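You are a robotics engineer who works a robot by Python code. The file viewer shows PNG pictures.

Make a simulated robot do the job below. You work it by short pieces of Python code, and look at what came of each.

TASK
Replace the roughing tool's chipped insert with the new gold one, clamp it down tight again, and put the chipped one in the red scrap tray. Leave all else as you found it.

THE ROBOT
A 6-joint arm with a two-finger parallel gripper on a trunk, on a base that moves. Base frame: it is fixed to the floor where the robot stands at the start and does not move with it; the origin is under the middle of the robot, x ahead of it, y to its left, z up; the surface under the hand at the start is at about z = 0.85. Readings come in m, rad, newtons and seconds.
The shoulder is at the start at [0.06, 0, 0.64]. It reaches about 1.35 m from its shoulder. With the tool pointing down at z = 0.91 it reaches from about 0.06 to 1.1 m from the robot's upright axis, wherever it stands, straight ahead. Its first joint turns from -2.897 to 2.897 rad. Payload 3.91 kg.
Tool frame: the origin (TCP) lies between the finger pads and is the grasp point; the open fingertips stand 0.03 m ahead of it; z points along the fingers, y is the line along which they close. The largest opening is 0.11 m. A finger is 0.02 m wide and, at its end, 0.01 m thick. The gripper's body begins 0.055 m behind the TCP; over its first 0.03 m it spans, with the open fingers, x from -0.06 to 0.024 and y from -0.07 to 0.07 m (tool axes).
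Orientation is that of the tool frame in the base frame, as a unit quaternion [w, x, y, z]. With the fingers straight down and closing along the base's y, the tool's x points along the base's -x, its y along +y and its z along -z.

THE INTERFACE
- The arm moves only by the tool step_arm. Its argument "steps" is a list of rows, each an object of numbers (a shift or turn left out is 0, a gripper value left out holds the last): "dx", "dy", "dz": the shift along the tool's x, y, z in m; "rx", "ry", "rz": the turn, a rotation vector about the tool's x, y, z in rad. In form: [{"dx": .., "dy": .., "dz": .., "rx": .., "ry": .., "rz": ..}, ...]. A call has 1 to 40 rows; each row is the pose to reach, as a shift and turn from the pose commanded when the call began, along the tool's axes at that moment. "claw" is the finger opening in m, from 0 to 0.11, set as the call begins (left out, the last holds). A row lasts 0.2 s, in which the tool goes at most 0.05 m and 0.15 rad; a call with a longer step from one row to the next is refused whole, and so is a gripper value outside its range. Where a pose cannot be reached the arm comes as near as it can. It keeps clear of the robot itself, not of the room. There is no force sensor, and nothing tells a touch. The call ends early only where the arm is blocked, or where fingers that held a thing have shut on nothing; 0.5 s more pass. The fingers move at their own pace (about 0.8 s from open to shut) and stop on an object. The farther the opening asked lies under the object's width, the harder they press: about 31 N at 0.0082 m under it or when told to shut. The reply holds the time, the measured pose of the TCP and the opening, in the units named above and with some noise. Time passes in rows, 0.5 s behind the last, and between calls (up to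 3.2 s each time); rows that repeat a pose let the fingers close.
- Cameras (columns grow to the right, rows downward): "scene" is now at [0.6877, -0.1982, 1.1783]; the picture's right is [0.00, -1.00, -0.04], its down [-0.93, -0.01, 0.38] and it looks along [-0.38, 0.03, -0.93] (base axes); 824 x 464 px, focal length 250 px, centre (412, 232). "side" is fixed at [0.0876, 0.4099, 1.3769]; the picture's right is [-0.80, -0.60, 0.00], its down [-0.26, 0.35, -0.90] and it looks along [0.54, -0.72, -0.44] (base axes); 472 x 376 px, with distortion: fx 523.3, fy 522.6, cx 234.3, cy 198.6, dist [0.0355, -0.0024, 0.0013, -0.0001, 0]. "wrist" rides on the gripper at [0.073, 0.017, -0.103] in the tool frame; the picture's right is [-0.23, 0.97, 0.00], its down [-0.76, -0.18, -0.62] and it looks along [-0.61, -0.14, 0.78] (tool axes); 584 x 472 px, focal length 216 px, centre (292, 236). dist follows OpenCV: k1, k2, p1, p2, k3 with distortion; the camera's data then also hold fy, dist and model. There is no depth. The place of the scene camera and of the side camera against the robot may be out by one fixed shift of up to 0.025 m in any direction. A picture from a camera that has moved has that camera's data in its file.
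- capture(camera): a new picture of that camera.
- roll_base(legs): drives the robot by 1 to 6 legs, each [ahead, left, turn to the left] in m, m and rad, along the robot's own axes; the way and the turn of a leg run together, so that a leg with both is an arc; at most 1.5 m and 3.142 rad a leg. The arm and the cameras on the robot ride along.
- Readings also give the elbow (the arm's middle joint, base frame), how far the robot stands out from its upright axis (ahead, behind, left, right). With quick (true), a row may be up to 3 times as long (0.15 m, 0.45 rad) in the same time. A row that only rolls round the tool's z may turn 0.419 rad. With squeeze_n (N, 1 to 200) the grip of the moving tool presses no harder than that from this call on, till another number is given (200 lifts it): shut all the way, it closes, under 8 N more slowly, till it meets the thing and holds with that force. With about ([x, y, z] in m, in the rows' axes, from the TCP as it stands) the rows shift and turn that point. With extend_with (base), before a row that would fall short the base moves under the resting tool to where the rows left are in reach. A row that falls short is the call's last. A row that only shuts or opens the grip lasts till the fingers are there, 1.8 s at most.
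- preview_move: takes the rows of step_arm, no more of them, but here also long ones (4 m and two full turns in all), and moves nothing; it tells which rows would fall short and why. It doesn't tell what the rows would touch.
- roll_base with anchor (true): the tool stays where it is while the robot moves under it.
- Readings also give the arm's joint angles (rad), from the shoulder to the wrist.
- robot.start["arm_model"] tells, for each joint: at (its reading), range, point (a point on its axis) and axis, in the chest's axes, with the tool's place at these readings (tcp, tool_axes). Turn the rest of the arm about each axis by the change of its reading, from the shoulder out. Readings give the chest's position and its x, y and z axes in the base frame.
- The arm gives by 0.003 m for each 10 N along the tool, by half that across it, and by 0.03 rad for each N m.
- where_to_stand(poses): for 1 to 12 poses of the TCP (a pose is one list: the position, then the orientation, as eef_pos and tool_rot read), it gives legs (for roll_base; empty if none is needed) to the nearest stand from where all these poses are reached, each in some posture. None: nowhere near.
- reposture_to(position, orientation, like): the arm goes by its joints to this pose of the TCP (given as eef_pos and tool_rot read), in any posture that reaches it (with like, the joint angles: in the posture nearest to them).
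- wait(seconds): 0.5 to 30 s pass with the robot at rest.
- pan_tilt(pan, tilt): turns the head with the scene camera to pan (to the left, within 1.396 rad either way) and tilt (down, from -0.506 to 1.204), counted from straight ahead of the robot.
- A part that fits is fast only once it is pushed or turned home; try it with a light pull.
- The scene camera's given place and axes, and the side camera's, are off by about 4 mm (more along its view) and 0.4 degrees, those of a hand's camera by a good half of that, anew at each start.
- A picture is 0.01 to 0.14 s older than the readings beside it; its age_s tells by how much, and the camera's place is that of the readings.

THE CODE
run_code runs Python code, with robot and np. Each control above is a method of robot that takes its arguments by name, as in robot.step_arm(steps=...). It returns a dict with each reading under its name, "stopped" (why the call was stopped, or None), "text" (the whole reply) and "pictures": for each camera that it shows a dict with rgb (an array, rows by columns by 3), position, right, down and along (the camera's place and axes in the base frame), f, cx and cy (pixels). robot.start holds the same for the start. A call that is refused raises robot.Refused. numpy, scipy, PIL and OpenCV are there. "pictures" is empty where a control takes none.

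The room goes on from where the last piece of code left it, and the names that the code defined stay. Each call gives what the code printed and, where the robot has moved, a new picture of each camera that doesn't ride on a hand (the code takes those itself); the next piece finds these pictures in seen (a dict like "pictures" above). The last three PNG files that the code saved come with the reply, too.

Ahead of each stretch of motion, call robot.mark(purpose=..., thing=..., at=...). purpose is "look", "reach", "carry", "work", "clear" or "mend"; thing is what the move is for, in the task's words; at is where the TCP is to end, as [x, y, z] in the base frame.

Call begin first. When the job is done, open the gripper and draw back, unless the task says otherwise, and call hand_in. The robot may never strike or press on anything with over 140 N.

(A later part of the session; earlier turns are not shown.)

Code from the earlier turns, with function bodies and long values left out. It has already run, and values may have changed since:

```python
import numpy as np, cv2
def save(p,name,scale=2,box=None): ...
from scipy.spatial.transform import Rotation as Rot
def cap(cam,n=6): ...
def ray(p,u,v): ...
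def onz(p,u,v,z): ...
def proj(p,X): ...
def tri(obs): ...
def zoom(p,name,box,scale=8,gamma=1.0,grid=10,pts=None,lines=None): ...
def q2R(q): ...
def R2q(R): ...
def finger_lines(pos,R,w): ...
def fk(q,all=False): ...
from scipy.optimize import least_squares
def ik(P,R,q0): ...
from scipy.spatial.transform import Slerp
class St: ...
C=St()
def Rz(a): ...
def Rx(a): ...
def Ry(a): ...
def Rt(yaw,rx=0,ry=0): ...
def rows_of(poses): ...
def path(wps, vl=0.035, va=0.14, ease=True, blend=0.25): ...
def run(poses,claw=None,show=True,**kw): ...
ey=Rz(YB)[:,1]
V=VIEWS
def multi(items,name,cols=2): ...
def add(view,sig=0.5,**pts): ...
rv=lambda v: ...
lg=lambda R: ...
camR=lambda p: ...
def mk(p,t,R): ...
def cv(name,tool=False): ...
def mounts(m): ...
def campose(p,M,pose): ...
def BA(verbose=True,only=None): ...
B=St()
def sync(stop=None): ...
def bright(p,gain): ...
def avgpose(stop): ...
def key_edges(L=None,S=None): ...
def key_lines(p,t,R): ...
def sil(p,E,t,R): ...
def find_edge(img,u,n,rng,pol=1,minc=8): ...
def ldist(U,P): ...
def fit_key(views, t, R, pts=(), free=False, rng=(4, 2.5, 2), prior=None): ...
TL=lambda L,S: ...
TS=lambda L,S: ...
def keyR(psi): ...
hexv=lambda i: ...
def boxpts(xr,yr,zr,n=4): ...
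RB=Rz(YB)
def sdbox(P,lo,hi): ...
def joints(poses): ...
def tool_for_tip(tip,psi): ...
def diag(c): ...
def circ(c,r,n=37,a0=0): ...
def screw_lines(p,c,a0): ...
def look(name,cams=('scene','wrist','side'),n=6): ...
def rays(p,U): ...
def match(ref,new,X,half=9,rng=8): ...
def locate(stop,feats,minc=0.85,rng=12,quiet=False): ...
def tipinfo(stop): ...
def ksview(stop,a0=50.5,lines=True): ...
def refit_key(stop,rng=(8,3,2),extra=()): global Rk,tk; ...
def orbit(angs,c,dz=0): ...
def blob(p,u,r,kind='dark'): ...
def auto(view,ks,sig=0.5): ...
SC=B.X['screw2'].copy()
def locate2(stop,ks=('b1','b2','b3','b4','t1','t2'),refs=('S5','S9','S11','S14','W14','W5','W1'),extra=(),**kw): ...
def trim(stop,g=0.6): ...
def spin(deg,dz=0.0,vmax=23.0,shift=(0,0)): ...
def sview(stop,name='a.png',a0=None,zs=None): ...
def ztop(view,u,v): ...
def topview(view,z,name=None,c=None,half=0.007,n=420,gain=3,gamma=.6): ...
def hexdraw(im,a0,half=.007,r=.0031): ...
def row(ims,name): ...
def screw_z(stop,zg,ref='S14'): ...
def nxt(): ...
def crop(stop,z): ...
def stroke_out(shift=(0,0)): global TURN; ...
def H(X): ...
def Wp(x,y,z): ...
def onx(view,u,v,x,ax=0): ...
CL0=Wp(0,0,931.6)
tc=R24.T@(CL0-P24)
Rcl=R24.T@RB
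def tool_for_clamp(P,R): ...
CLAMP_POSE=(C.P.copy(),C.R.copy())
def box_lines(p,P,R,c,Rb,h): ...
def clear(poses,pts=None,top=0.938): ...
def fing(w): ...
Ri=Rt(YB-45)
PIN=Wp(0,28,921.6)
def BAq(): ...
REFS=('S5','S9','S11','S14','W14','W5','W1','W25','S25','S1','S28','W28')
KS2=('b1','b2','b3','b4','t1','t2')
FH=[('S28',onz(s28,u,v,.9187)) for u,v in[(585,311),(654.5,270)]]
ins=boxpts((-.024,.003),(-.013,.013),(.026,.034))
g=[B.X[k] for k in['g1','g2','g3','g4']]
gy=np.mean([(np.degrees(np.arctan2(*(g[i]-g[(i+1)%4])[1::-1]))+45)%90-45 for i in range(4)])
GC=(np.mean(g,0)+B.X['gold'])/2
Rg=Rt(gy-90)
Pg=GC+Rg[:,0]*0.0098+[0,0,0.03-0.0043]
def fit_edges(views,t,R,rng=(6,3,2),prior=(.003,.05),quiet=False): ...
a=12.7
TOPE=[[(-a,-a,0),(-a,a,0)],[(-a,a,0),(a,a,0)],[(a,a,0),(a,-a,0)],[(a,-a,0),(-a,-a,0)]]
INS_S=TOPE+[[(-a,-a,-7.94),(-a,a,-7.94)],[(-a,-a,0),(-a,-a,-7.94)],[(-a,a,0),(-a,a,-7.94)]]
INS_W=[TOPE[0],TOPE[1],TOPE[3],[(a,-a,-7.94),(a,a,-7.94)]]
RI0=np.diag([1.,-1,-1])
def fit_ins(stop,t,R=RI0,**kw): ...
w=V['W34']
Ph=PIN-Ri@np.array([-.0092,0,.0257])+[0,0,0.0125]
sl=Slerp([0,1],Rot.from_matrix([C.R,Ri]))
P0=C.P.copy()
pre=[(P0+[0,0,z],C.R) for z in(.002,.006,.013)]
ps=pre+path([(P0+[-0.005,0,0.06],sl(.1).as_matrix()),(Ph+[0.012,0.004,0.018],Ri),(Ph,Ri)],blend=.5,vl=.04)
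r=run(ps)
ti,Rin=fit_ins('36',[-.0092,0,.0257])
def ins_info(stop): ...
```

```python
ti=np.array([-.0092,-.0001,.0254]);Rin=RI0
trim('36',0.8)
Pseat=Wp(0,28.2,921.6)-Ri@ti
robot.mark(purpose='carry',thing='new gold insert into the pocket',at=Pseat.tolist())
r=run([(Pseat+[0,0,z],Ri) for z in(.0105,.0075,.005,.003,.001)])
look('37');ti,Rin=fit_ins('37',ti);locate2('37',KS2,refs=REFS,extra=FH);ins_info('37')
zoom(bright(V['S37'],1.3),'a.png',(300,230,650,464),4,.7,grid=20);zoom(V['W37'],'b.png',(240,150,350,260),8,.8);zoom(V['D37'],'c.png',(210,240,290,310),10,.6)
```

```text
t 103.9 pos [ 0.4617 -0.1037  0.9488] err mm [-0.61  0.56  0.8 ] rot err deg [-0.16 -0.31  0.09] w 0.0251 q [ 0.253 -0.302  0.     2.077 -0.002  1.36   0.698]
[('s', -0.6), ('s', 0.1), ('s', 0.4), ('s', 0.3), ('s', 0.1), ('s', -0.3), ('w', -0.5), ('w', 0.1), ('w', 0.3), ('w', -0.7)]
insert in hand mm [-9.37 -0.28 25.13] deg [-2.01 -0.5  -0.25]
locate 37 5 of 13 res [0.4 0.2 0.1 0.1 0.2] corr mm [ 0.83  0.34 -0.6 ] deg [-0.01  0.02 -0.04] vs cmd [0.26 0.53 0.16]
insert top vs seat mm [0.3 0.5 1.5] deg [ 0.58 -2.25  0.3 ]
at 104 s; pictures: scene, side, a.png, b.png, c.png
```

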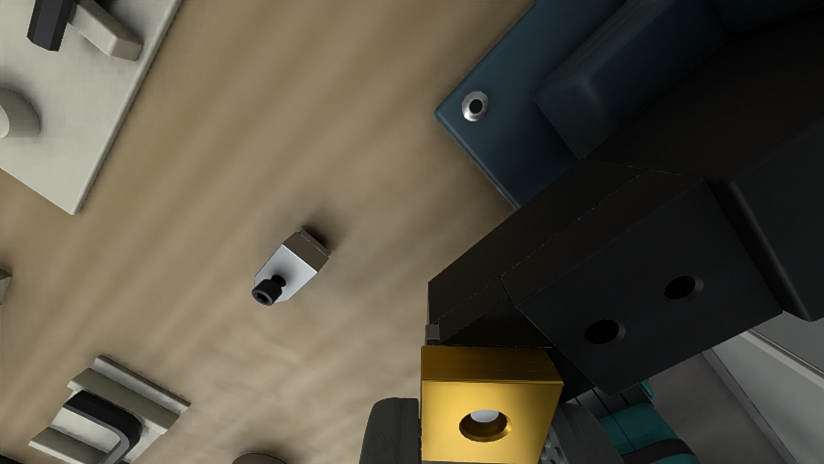

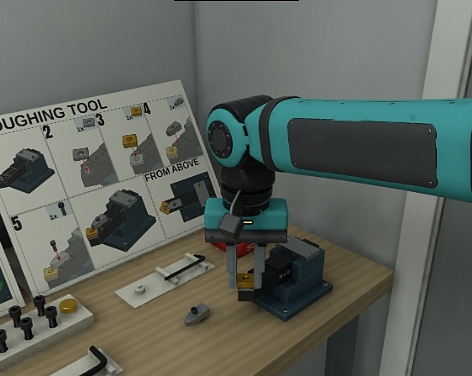

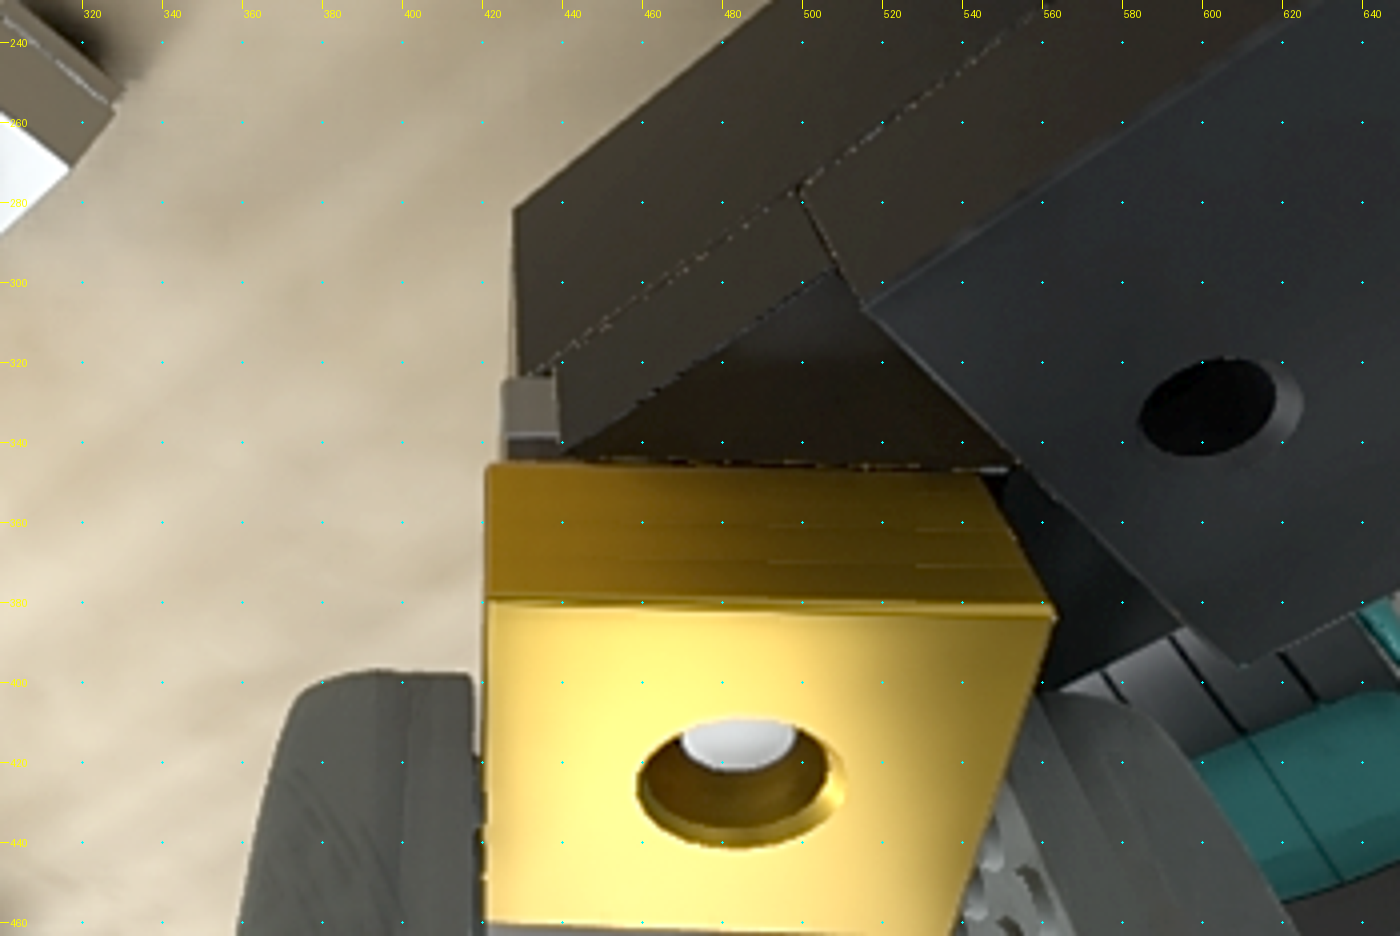

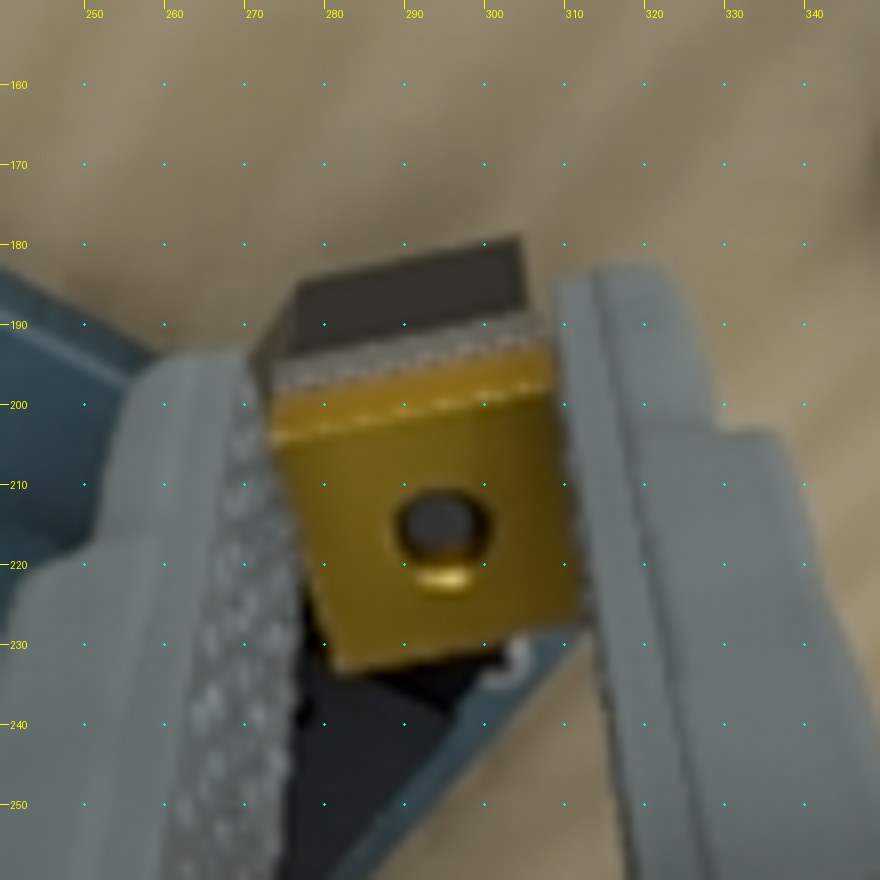

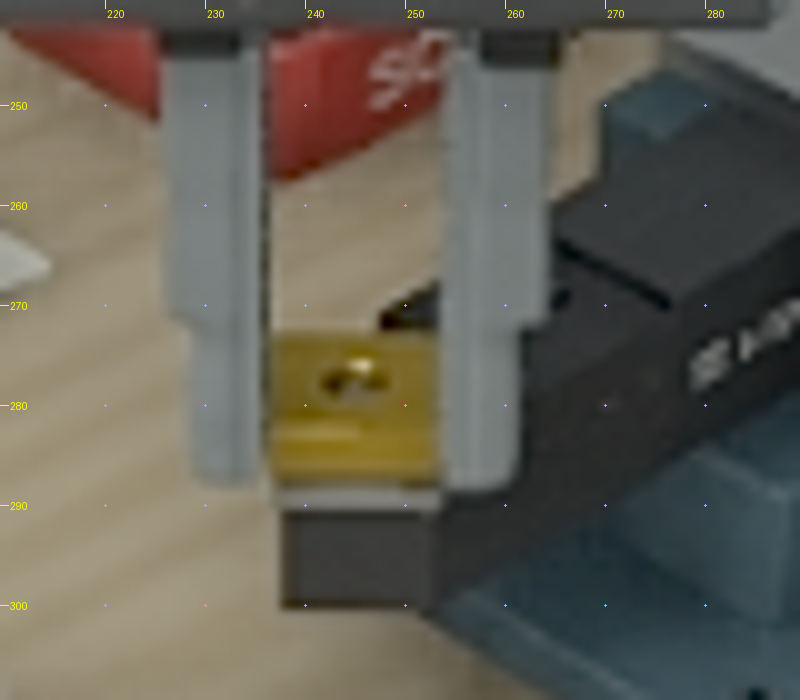

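```python
Pp=C.P+RB@np.array([-.0002,-.0003,-.0026])
robot.mark(purpose='work',thing='press the new gold insert home',at=Pp.tolist())
r=run([((C.P+Pp)/2,Ri),(Pp,Ri)])
look('38');ti,Rin=fit_ins('38',ti);locate2('38',KS2,refs=REFS,extra=FH);ins_info('38')
robot.mark(purpose='clear',thing='new gold insert',at=Pp.tolist())
r=run([(Pp+[0,0,0.001],Ri)],claw=0.0298)
look('39');locate2('39',KS2,refs=REFS,extra=FH);P_,R_=B.pose['39'];ti,Rin=fit_ins('39',R_.T@(PIN-P_));ins_info('39')
multi([(bright(V['S29'],1.5),(400,280,600,464),4,dict(gamma=.7,grid=20)),(bright(V['S39'],1.3),(400,280,600,464),4,dict(gamma=.7,grid=20))],'a.png');zoom(V['D39'],'c.png',(210,240,290,310),10,.6)
```

```text
t 104.5 pos [ 0.4627 -0.1051  0.9462] err mm [ 0.64 -0.58  0.8 ] rot err deg [-0.21 -0.41 -0.01] w 0.0251 q [ 0.253 -0.304  0.     2.08  -0.002  1.356  0.696]
[('s', -0.4), ('s', 0.1), ('s', 0.0), ('s', 1.4), ('s', -0.1), ('s', 0.3), ('w', -0.9), ('w', -0.0), ('w', 0.2), ('w', 0.7)]
insert in hand mm [-8.78 -0.36 25.67] deg [-0.09 -1.8  -0.94]
locate 38 4 of 13 res [0.  0.  0.  0.1] corr mm [-0.27  0.25  0.29] deg [-0.    0.   -0.03] vs cmd [-0.44  0.8   1.3 ]
insert top vs seat mm [-1.   0.7 -0.5] deg [-1.59 -1.58  0.98]
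t 105.2 pos [ 0.4618 -0.1056  0.9466] err mm [-0.26 -1.08  0.2 ] rot err deg [-0.06 -0.36  0.09] w 0.0299 q [ 0.255 -0.302  0.     2.08   0.     1.358  0.693]
locate 39 4 of 13 res [0.1 0.1 0.1 0.1] corr mm [-0.23  0.23 -0.04] deg [-0.02  0.01 -0.04] vs cmd [-0.46 -0.09  0.31]
[('s', 0.2), ('s', 0.0), ('s', -0.0), ('s', 0.1), ('s', -0.0), ('w', -0.8), ('w', -0.1), ('w', -0.2), ('w', 0.8)]
insert in hand mm [-8.32  0.15 25.94] deg [ 0.33 -1.94 -0.88]
insert top vs seat mm [-0.9  0.5 -0.8] deg [-1.82 -1.21  0.97]
at 105 s; pictures: scene, side, a.png, c.png
```

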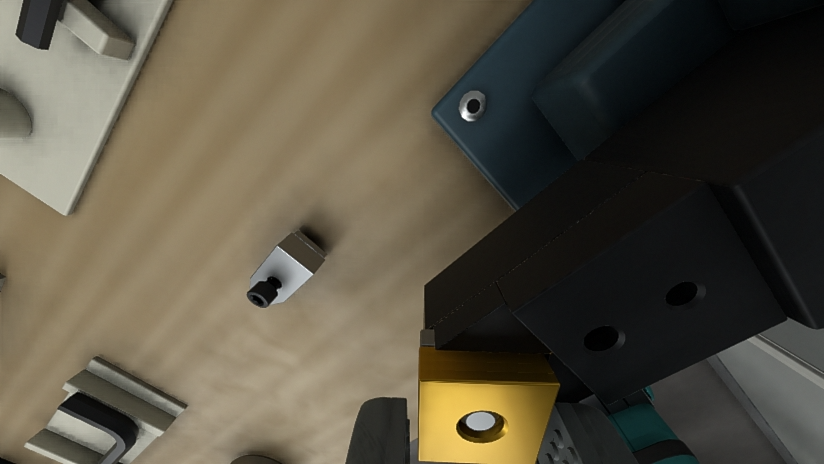

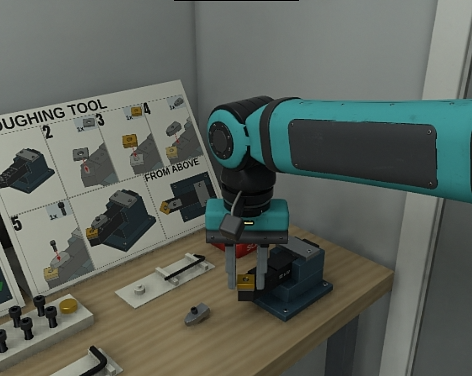

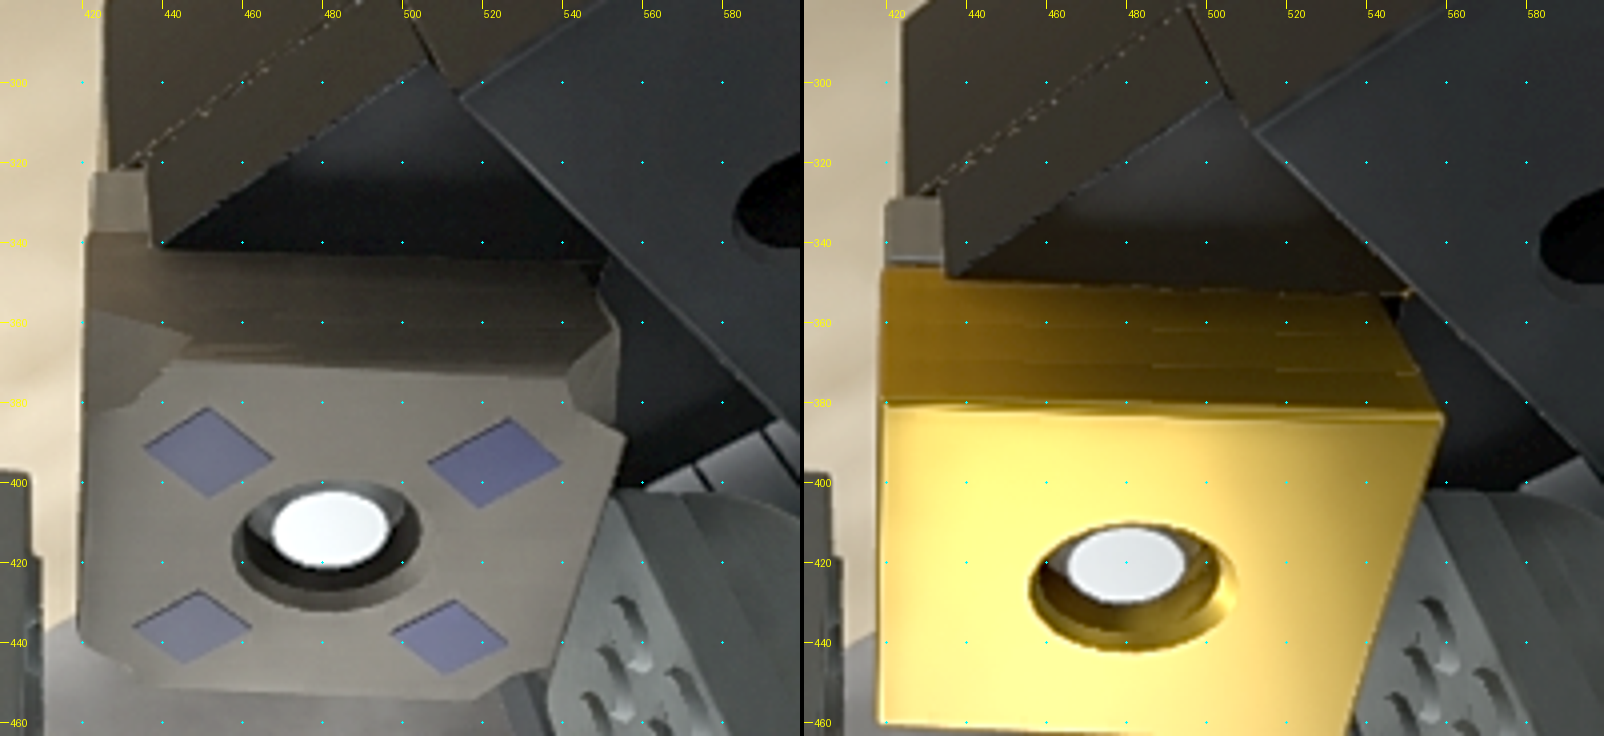

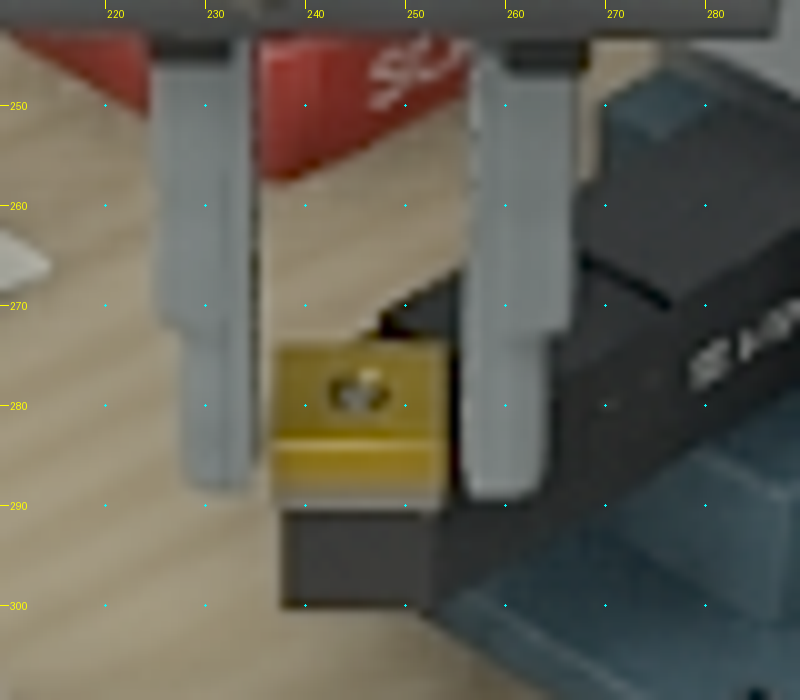

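```python
Pe,Re=V['S27']['tcp'],CLAMP_POSE[1]
sl=Slerp([0,1],Rot.from_matrix([C.R,Re]))
ps=path([(C.P+[0,0,0.024],C.R),(np.r_[Pe[:2]+[-0.006,0.004],0.968],sl(.7).as_matrix()),(Pe-Re[:,2]*0.035,Re),(Pe-Re[:,2]*0.012,Re)],blend=.5)+[(Pe-Re[:,2]*z,Re) for z in(.004,0)]
print(clear(ps,top=.92),clear(ps,fing(.03),top=.92))
assert clear(ps,top=.92).min()>5
robot.mark(purpose='reach',thing='clamp with its screw',at=Pe.tolist())
r=run(ps)
look('40')
CL_S=[[(-9,-20,0),(9,-20,0)],[(9,-20,0),(9,0,0)],[(-9,-20,0),(-9,0,0)],[(-8,-20,-13),(8,-20,-13)],[(-9,-20,0),(-9,-20,-10)],[(9,-20,0),(9,-20,-10)]]
CL_W=[[(-9,-20,0),(9,-20,0)],[(-4,21,-10),(4,21,-10)],[(-4,21,0),(-9,8,0)]]
def fit_cl(stop,t=None,R=None,**kw):
    t,R=fit_edges([(cv('S'+stop,True),CL_S),(cv('W'+stop,True),CL_W)],tc if t is None else t,Rcl if R is None else R,**kw);print(stop,'clamp in hand mm',np.round(t*1e3,2),'deg',np.round(np.degrees(lg(R@Rcl.T)),2));return t,R
for k in['24','25','26','27','40']:fit_cl(k,rng=(8,4,2))
multi([(bright(V['S27'],1.5),(370,300,570,464),4,dict(gamma=.7,grid=20)),(bright(V['S40'],1.5),(370,300,570,464),4,dict(gamma=.7,grid=20))],'a.png')
```

```text
[64 76 82 90 92 86 68 44 28 21 17] [10 18 17 18 21 23 27 29 16  8  4]
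t 108.0 pos [ 0.5242 -0.0632  0.8861] err mm [-1.4   0.4  -0.56] rot err deg [-0.01 -0.17  0.14] w 0.0299 q [ 0.037 -0.18   0.     2.1   -0.239  1.251  1.775]
[('s', -0.1), ('s', -0.9), ('s', -0.3), ('s', 0.2), ('s', -1.3), ('s', -0.1), ('w', -0.3), ('w', 0.4), ('w', -0.7)]
24 clamp in hand mm [ 5.15 -0.61 23.94] deg [ 1.17 -7.44 -1.59]
[('s', -0.3), ('s', -0.7), ('s', 1.0), ('s', -0.1), ('s', -0.7), ('s', 0.4), ('w', 0.7), ('w', 1.0), ('w', 0.1)]
25 clamp in hand mm [ 5.88 -0.18 21.91] deg [-1.7  -0.46  1.15]
[('s', -0.1), ('s', -1.6), ('s', 0.4), ('s', -0.0), ('s', 0.1), ('s', -0.5), ('w', -0.1), ('w', 0.3), ('w', -0.3)]
26 clamp in hand mm [ 5.47  0.1  21.54] deg [-1.36  0.11  0.95]
[('s', -0.2), ('s', -1.2), ('s', 0.5), ('s', -0.1), ('s', 0.0), ('s', -0.1), ('w', -0.1), ('w', 0.5), ('w', -0.4)]
27 clamp in hand mm [ 5.6   0.1  22.14] deg [-2.23 -0.19  1.28]
[('s', -0.1), ('s', -1.3), ('s', 0.5), ('s', -0.0), ('s', -0.0), ('s', -0.1), ('w', 0.0), ('w', 0.6), ('w', -0.2)]
40 clamp in hand mm [ 5.32  0.45 21.57] deg [-1.24 -0.07  1.55]
at 108 s; pictures: scene, side, a.png
```

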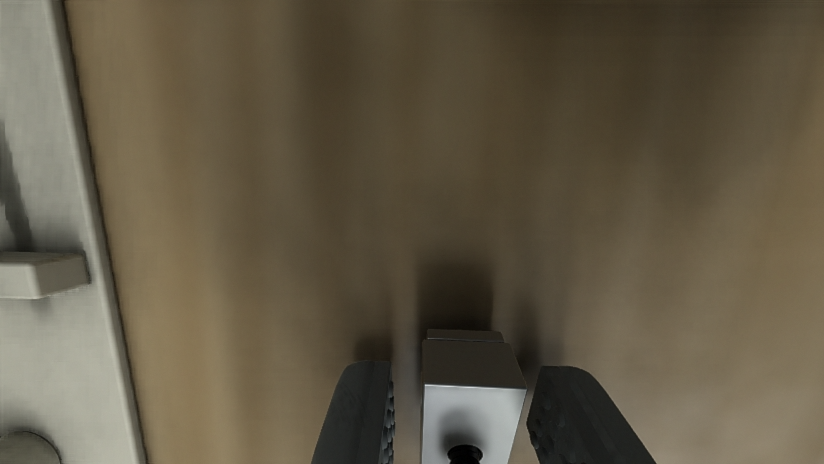

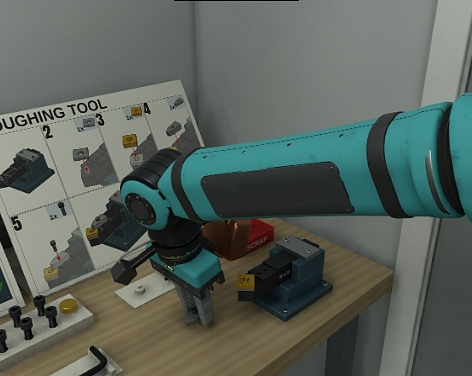

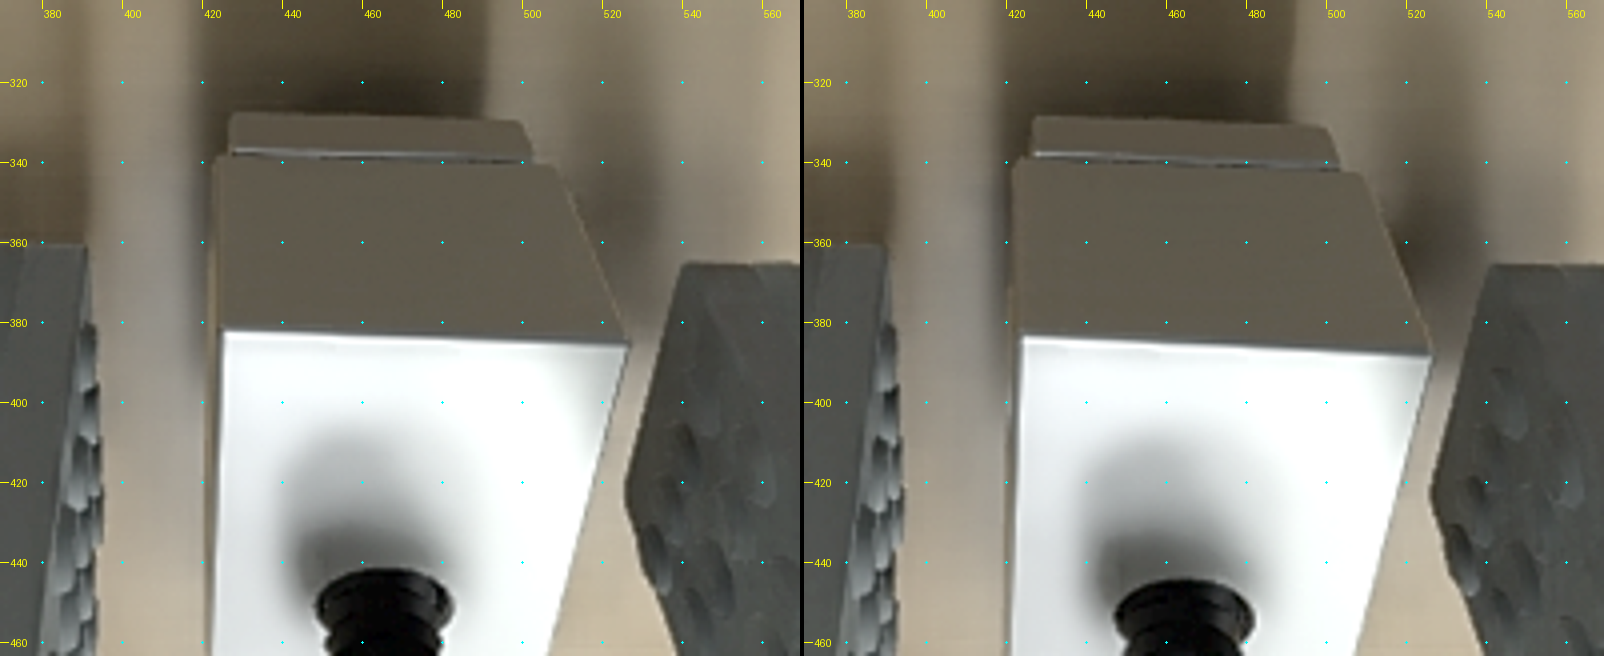

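```python
r=run([(C.P,C.R)],claw=0.0)
assert 0.016<r['width']<0.0185
Pcs,Rcs=tool_for_clamp(CL0,RB)
sl=Slerp([0,1],Rot.from_matrix([C.R,Rcs]))
ps=path([(np.r_[C.P[:2],0.975],sl(.5).as_matrix()),(Pcs+[0.004,0.004,0.032],Rcs),(Pcs+[0,0,0.011],Rcs)],blend=.5,vl=.03)
print(clear(ps,top=.92),clear(ps,np.vstack([fing(.018),[[-.009,0,.04],[.005,0,.04]]]),top=.918))
assert clear(ps,top=.92).min()>5
robot.mark(purpose='carry',thing='clamp with its screw',at=Pcs.tolist())
r=run(ps)
look('41')
s25=cv('S25');w25=cv('W25')
F25=[('S25',onz(s25,454,320.5,.9187))]+[('S25',onz(s25,u,v,.9216)) for u,v in[(392,293),(526,295),(310,146),(382,147),(566,149),(637,149)]]+[('S25',B.X[k]) for k in['B','C','D']]+[('W25',B.X[k]) for k in['C','r2c','r1c']]
locate2('41',KS2,refs=REFS,extra=F25);t_,R_=fit_cl('41',rng=(5,3,2))
print('tcp vs seat',np.round(RB.T@(B.pose['41'][0]-Pcs)*1e3,2),'stop 25:',np.round(RB.T@(B.pose['25'][0]-Pcs)*1e3,2))
multi([(bright(V['S25'],2),(370,280,570,464),4,dict(gamma=.7,grid=20)),(bright(V['S41'],2),(370,280,570,464),4,dict(gamma=.7,grid=20))],'a.png')
multi([(bright(V['W25'],1.3),(240,105,350,240),6,dict(gamma=.7)),(bright(V['W41'],1.3),(240,105,350,240),6,dict(gamma=.7))],'b.png')
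```

```text
t 108.5 pos [ 0.5241 -0.0632  0.886 ] err mm [-1.5   0.4  -0.66] rot err deg [ 0.07 -0.1   0.13] w 0.0177 q [ 0.037 -0.18   0.     2.1   -0.239  1.253  1.775]
[30 56 78 91 89 84 77 63] [10 26 23 23 21 21 16  2]
t 110.7 pos [ 0.4618 -0.1453  0.9646] err mm [ 0.05 -0.2   0.45] rot err deg [-0.19 -0.12  0.19] w 0.0177 q [ 0.351 -0.286  0.     2.033  0.     1.389  1.381]
locate 41 15 of 24 res [0.2 0.1 0.3 0.1 0.2 0.9 0.4 0.2 0.2 0.2 0.4 0.1 0.1 0.1 0.1] corr mm [-0.51  0.01  0.19] deg [-0.04 -0.03 -0.05] vs cmd [-0.87 -1.09  0.97]
[('s', -0.3), ('s', -0.8), ('s', 0.8), ('s', -0.0), ('s', -0.3), ('s', 0.2), ('w', 0.4), ('w', 0.7), ('w', 0.2)]
41 clamp in hand mm [ 5.41 -0.15 21.58] deg [-1.77 -0.24  0.93]
tcp vs seat [-0.68 -1.22 11.97] stop 25: [-0.32  0.97 11.47]
at 111 s; pictures: scene, side, a.png, b.png
```

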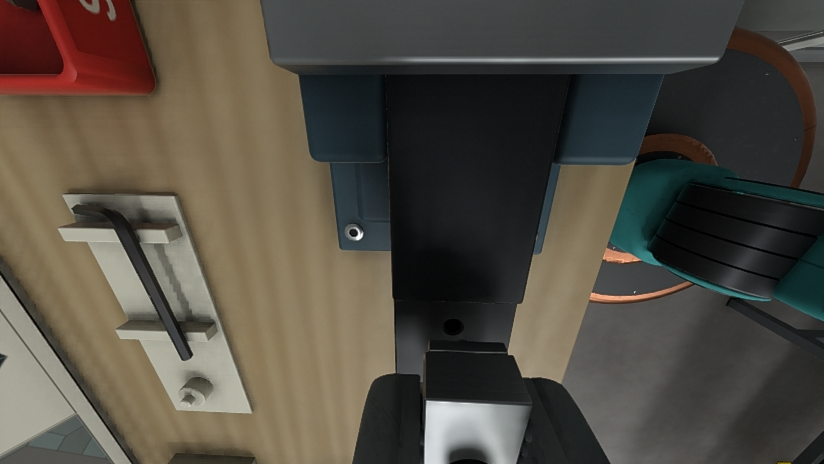

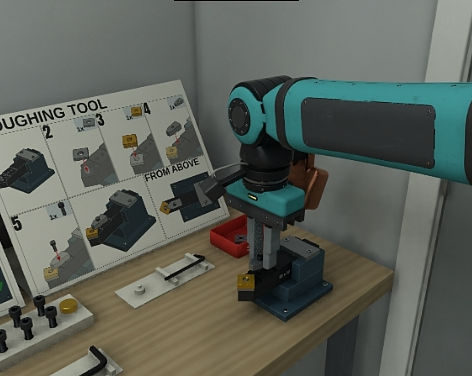

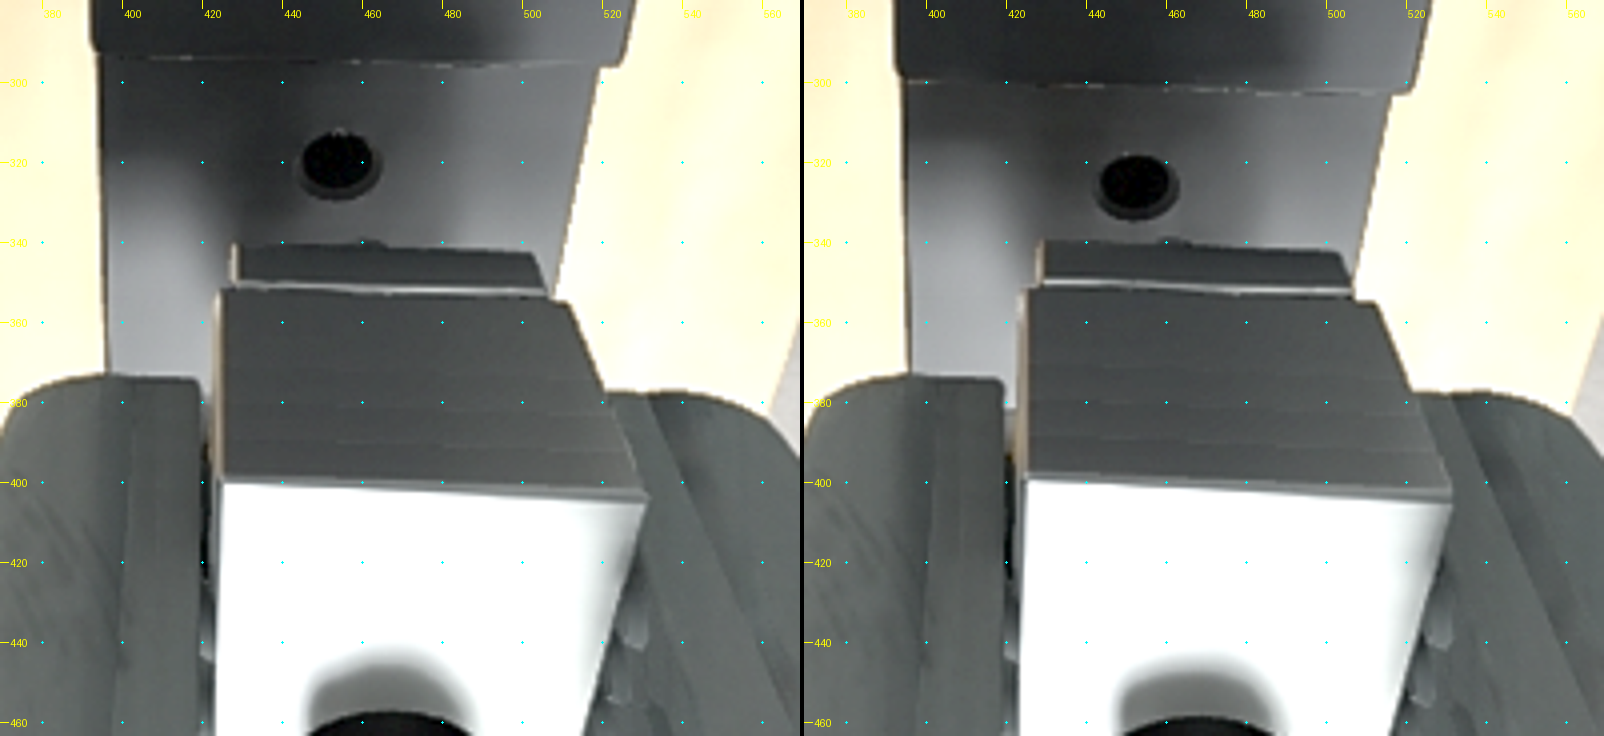

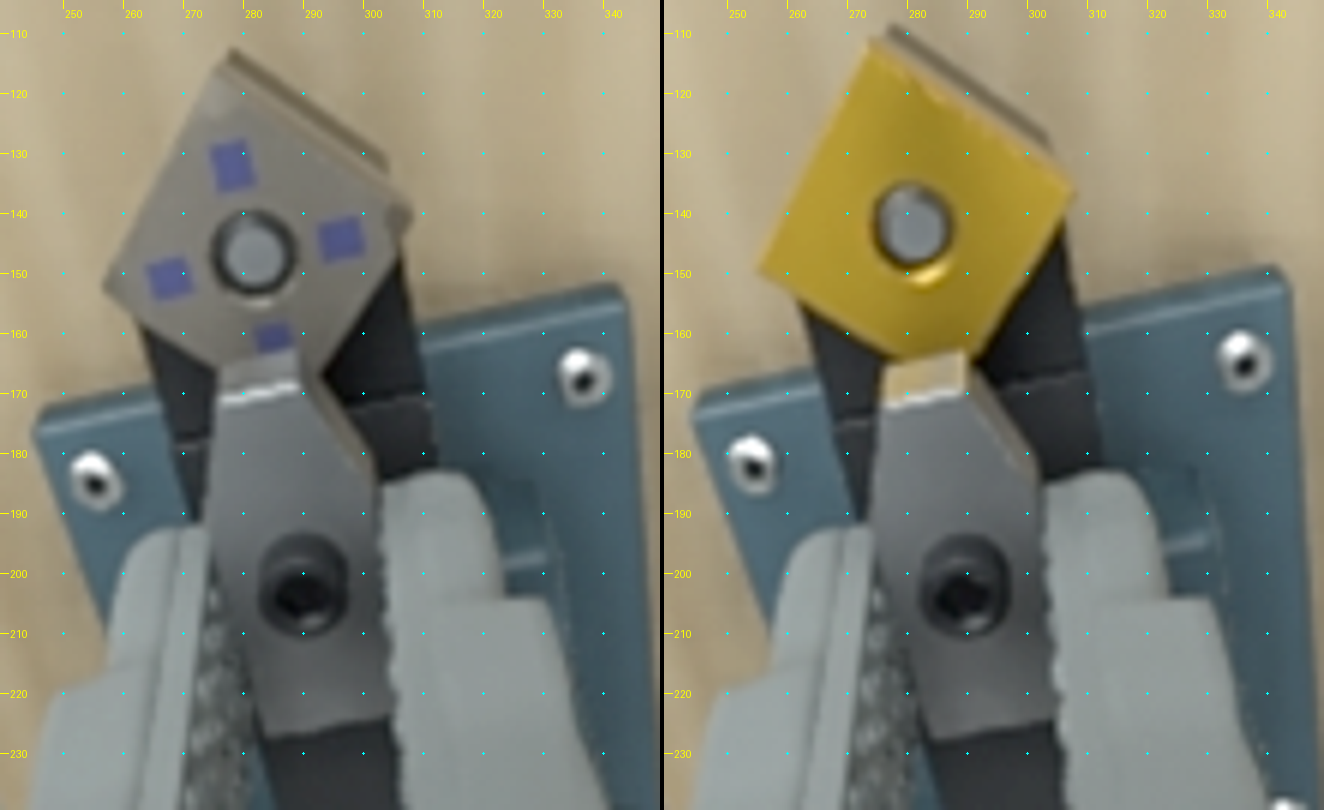

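```python
Pcs=Pcs+0.0004*ey+[0,0,-0.0003]
trim('41',0.75)
r=run([(Pcs+[0,0,z],Rcs) for z in(.009,.006)])
def clinfo(k):
    locate2(k,KS2,refs=REFS,extra=F25);P,R=B.pose[k];pin=np.array([-.0088,0,.0393])
    print('tcp vs seat',np.round(RB.T@(P-Pcs)*1e3,2),'pin',np.round(RB.T@(P+R@pin-Pcs-Rcs@pin)*1e3,2),'rot',np.round(np.degrees(lg(R@Rcs.T)),2));fit_cl(k,rng=(5,3,2),quiet=True)
look('42');clinfo('42')
```

```text
t 111.6 pos [ 0.4611 -0.1437  0.9585] err mm [-0.71  1.01 -0.35] rot err deg [ 0.22 -0.07  0.19] w 0.0177 q [ 0.349 -0.284  0.     2.042  0.009  1.379  1.382]
locate 42 14 of 24 res [0.2 0.3 0.2 0.1 0.1 0.2 0.2 0.  0.4 0.  0.2 0.1 0.1 0.1] corr mm [-0.09  0.11  0.54] deg [ 0.01 -0.07 -0.01] vs cmd [-0.48  0.9   0.6 ]
tcp vs seat [-0.63  0.81  6.6 ] pin [-0.46  1.03  6.55] rot [ 0.28 -0.25  0.17]
42 clamp in hand mm [ 5.63 -0.16 21.84] deg [-0.9  -0.61  1.21]
at 112 s; pictures: scene, side
```

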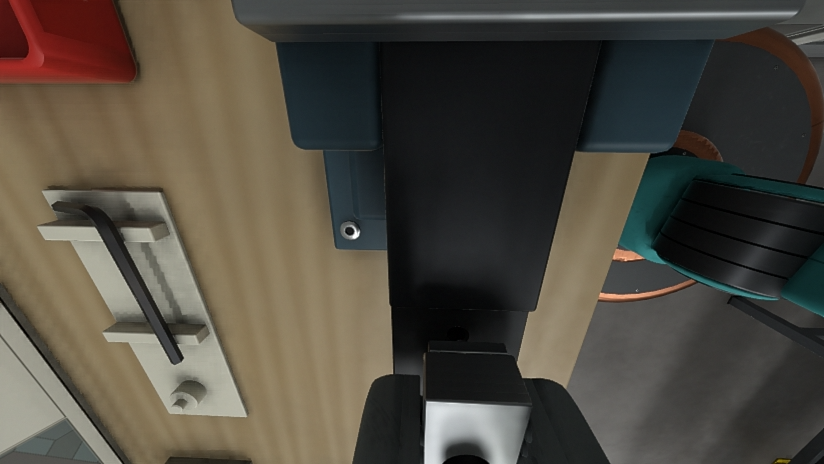

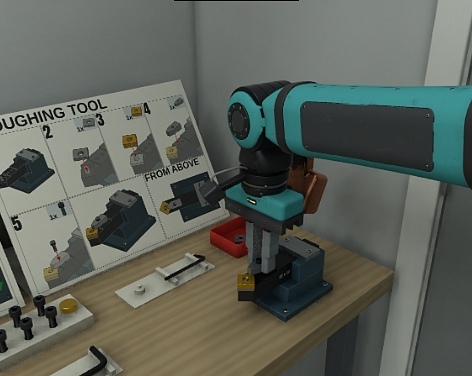

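```python
trim('42',0.65)
robot.mark(purpose='work',thing='seat the clamp',at=Pcs.tolist())
r=run([(Pcs+[0,0,z],Rcs) for z in(.0055,.0042,.0028,.001,-.0007)])
look('43');clinfo('43')
multi([(bright(V['S24'],2),(370,280,570,464),4,dict(gamma=.7,grid=20)),(bright(V['S43'],2),(370,280,570,464),4,dict(gamma=.7,grid=20))],'a.png')
multi([(bright(V['W24'],1.3),(240,105,350,240),6,dict(gamma=.7)),(bright(V['W43'],1.3),(240,105,350,240),6,dict(gamma=.7))],'b.png')
multi([(V[k],(225,240,295,305),10,dict(gamma=.6)) for k in('D24','D43')],'c.png')
```

```text
t 112.8 pos [ 0.4611 -0.1449  0.9535] err mm [-0.71 -0.19  1.35] rot err deg [-0.1  -0.05 -0.22] w 0.0177 q [ 0.347 -0.283  0.     2.053  0.     1.367  1.395]
locate 43 14 of 24 res [0.4 1.  0.3 0.2 0.2 0.2 0.1 0.3 0.3 0.1 0.4 0.  0.1 0.1] corr mm [ 0.24 -0.24  0.11] deg [-0.08 -0.01 -0.05] vs cmd [-0.09 -0.03  0.92]
tcp vs seat [-0.08 -0.04  0.22] pin [ 0.   -0.18  0.25] rot [-0.23 -0.16 -0.32]
43 clamp in hand mm [ 5.25 -0.23 22.21] deg [ 0.48 -2.12 -0.57]
at 113 s; pictures: scene, side, a.png, b.png, c.png
```

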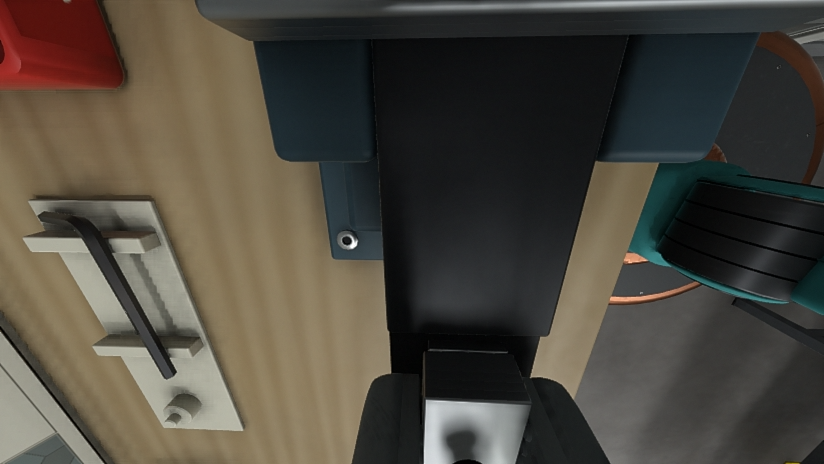

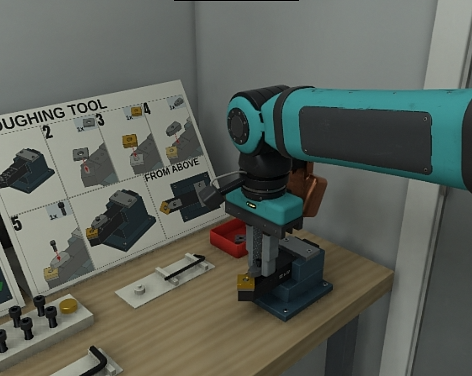

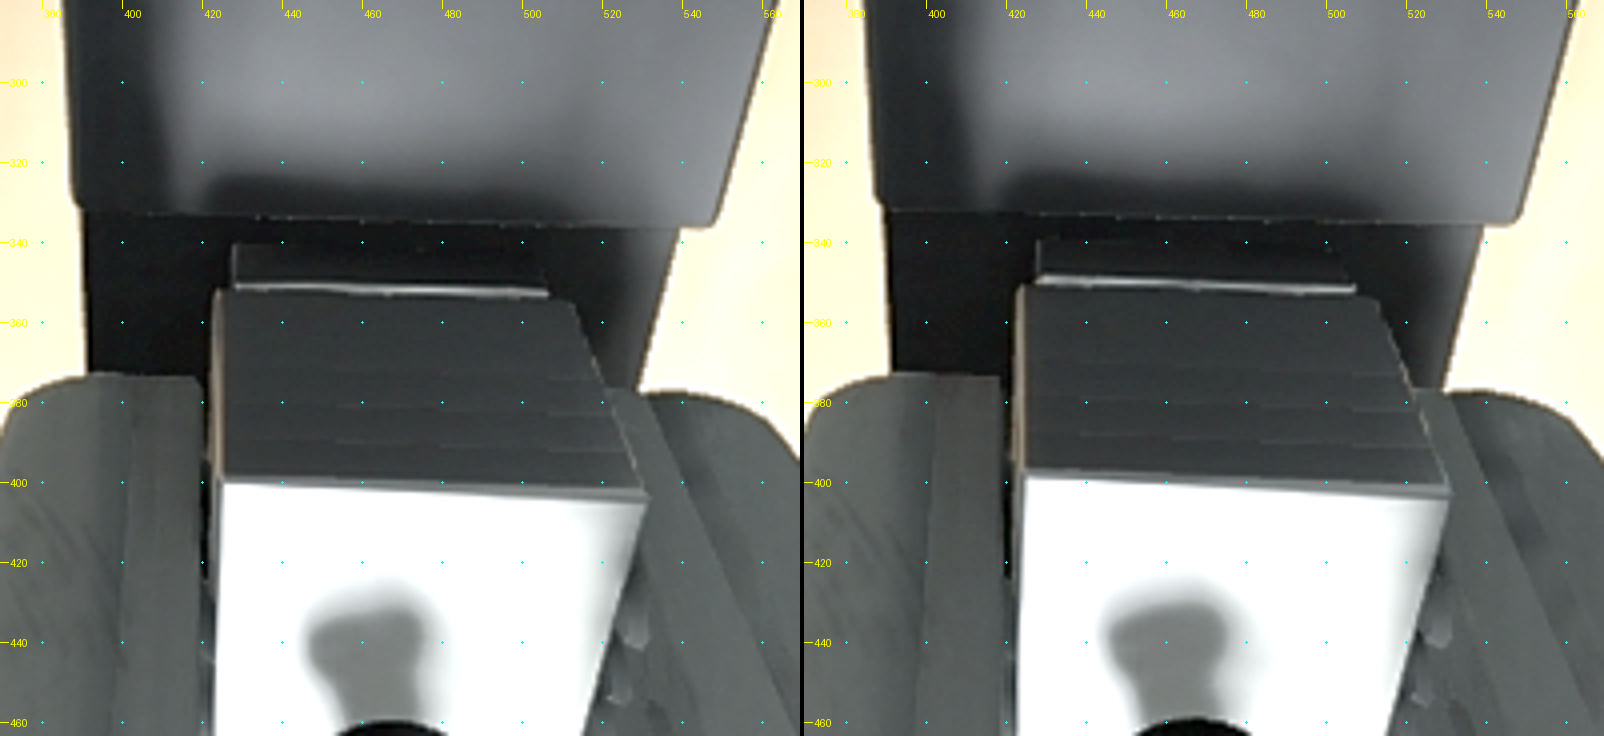

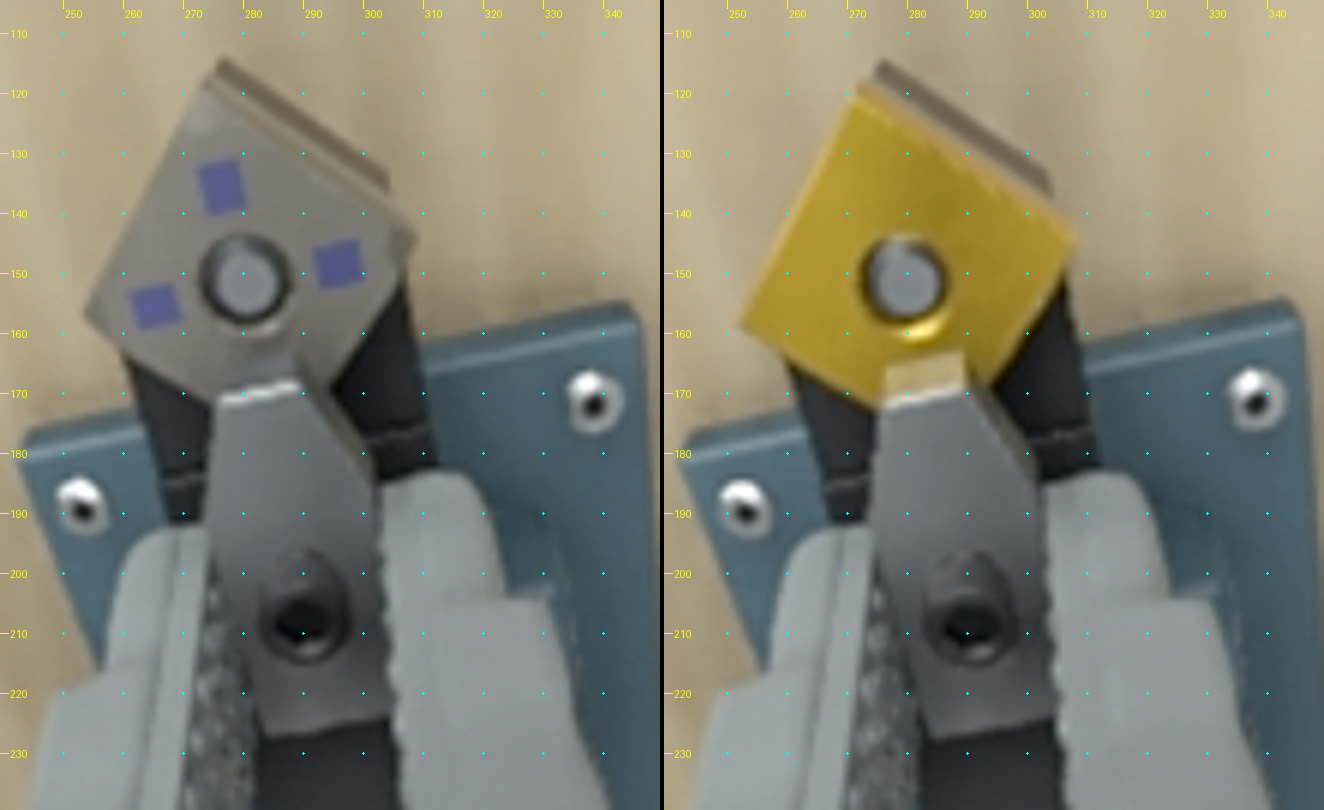

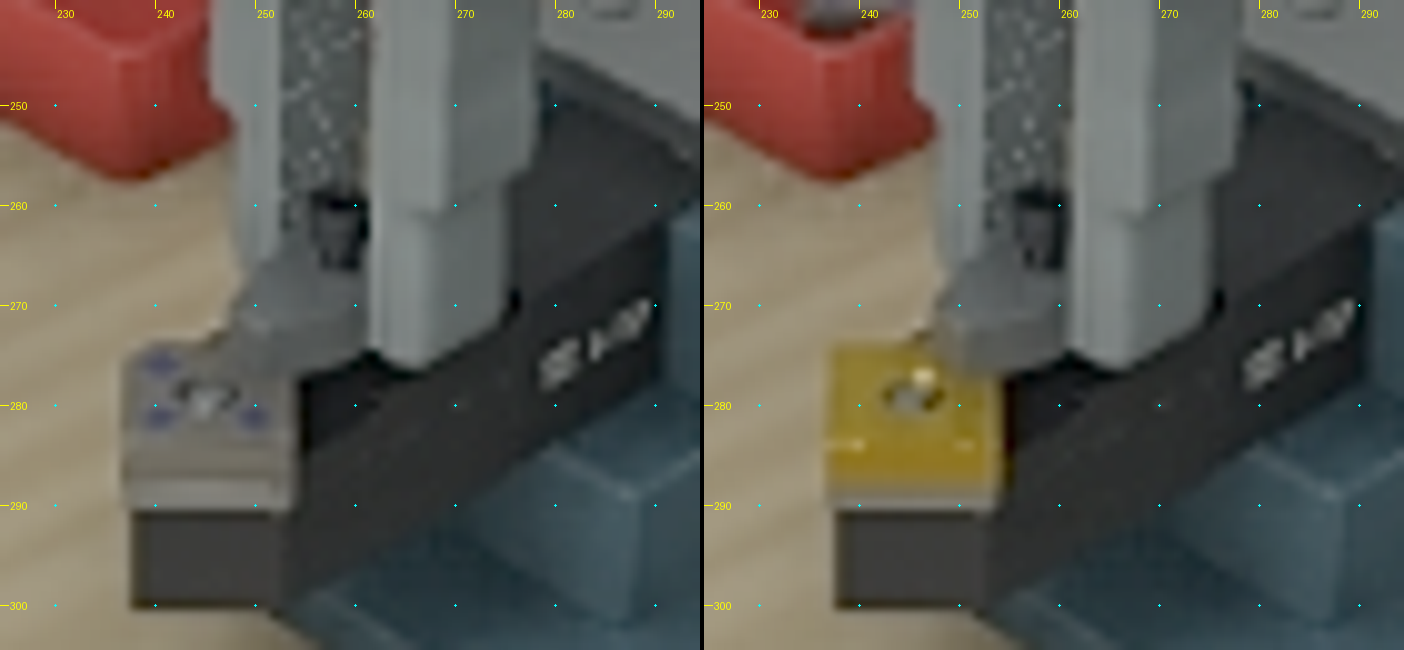

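```python
r=run([(Pcs+[0,0,-.0022],Rcs)])
look('44',n=3);clinfo('44')
Ps=np.r_[B.X['screw2'][:2],0.9668]
robot.mark(purpose='reach',thing='clamp screw',at=Ps.tolist())
P0=Pcs+[0,0,-0.0005]
ps=[(P0,Rcs),(P0,Rcs),(P0+[0,0,.005],Rcs),((P0+Ps)/2+[0,0,.005],Rcs)]
ps+=[(Ps,Rt(y)) for y in np.r_[-93,np.linspace(-73,127,10),138]]
r=run(ps,claw=0.026)
look('45');locate2('45',KS2,refs=REFS);print((B.pose['45'][0]-Ps)*1e3)
zoom(bright(V['S45'],2),'a.png',(290,230,570,464),4,.7,grid=20,lines=screw_lines(cv('S45'),np.r_[SC[:2],.9422],0)[:3])
```

```text
t 113.2 pos [ 0.4614 -0.1449  0.9535] err mm [-0.41 -0.19  2.85] rot err deg [-0.26 -0.03 -0.22] w 0.0177 q [ 0.346 -0.281  0.     2.053  0.     1.367  1.395]
locate 44 14 of 24 res [0.5 0.5 0.3 0.2 0.1 0.3 0.1 0.4 0.3 0.1 0.4 0.  0.1 0.1] corr mm [ 0.19 -0.25  0.16] deg [-0.04 -0.02 -0.05] vs cmd [ 0.07 -0.06  2.46]
tcp vs seat [ 0.08 -0.05  0.26] pin [ 0.13 -0.19  0.29] rot [-0.23 -0.11 -0.32]
44 clamp in hand mm [ 5.25 -0.24 22.18] deg [ 0.5  -2.03 -0.61]
t 117.0 pos [ 0.4633 -0.141   0.9652] err mm [ 0.33 -1.36 -1.6 ] rot err deg [-0.07  0.15  0.16] w 0.0255 q [ 0.333 -0.284  0.     2.03  -0.002  1.395 -2.744]
locate 45 5 of 11 res [0.2 0.2 0.7 0.1 0.1] corr mm [-0.15  0.18  0.56] deg [ 0.04 -0.03 -0.02] vs cmd [-0.09 -0.63 -0.66]
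[-0.0945 -0.6266 -0.6586]
at 117 s; pictures: scene, side, a.png
```

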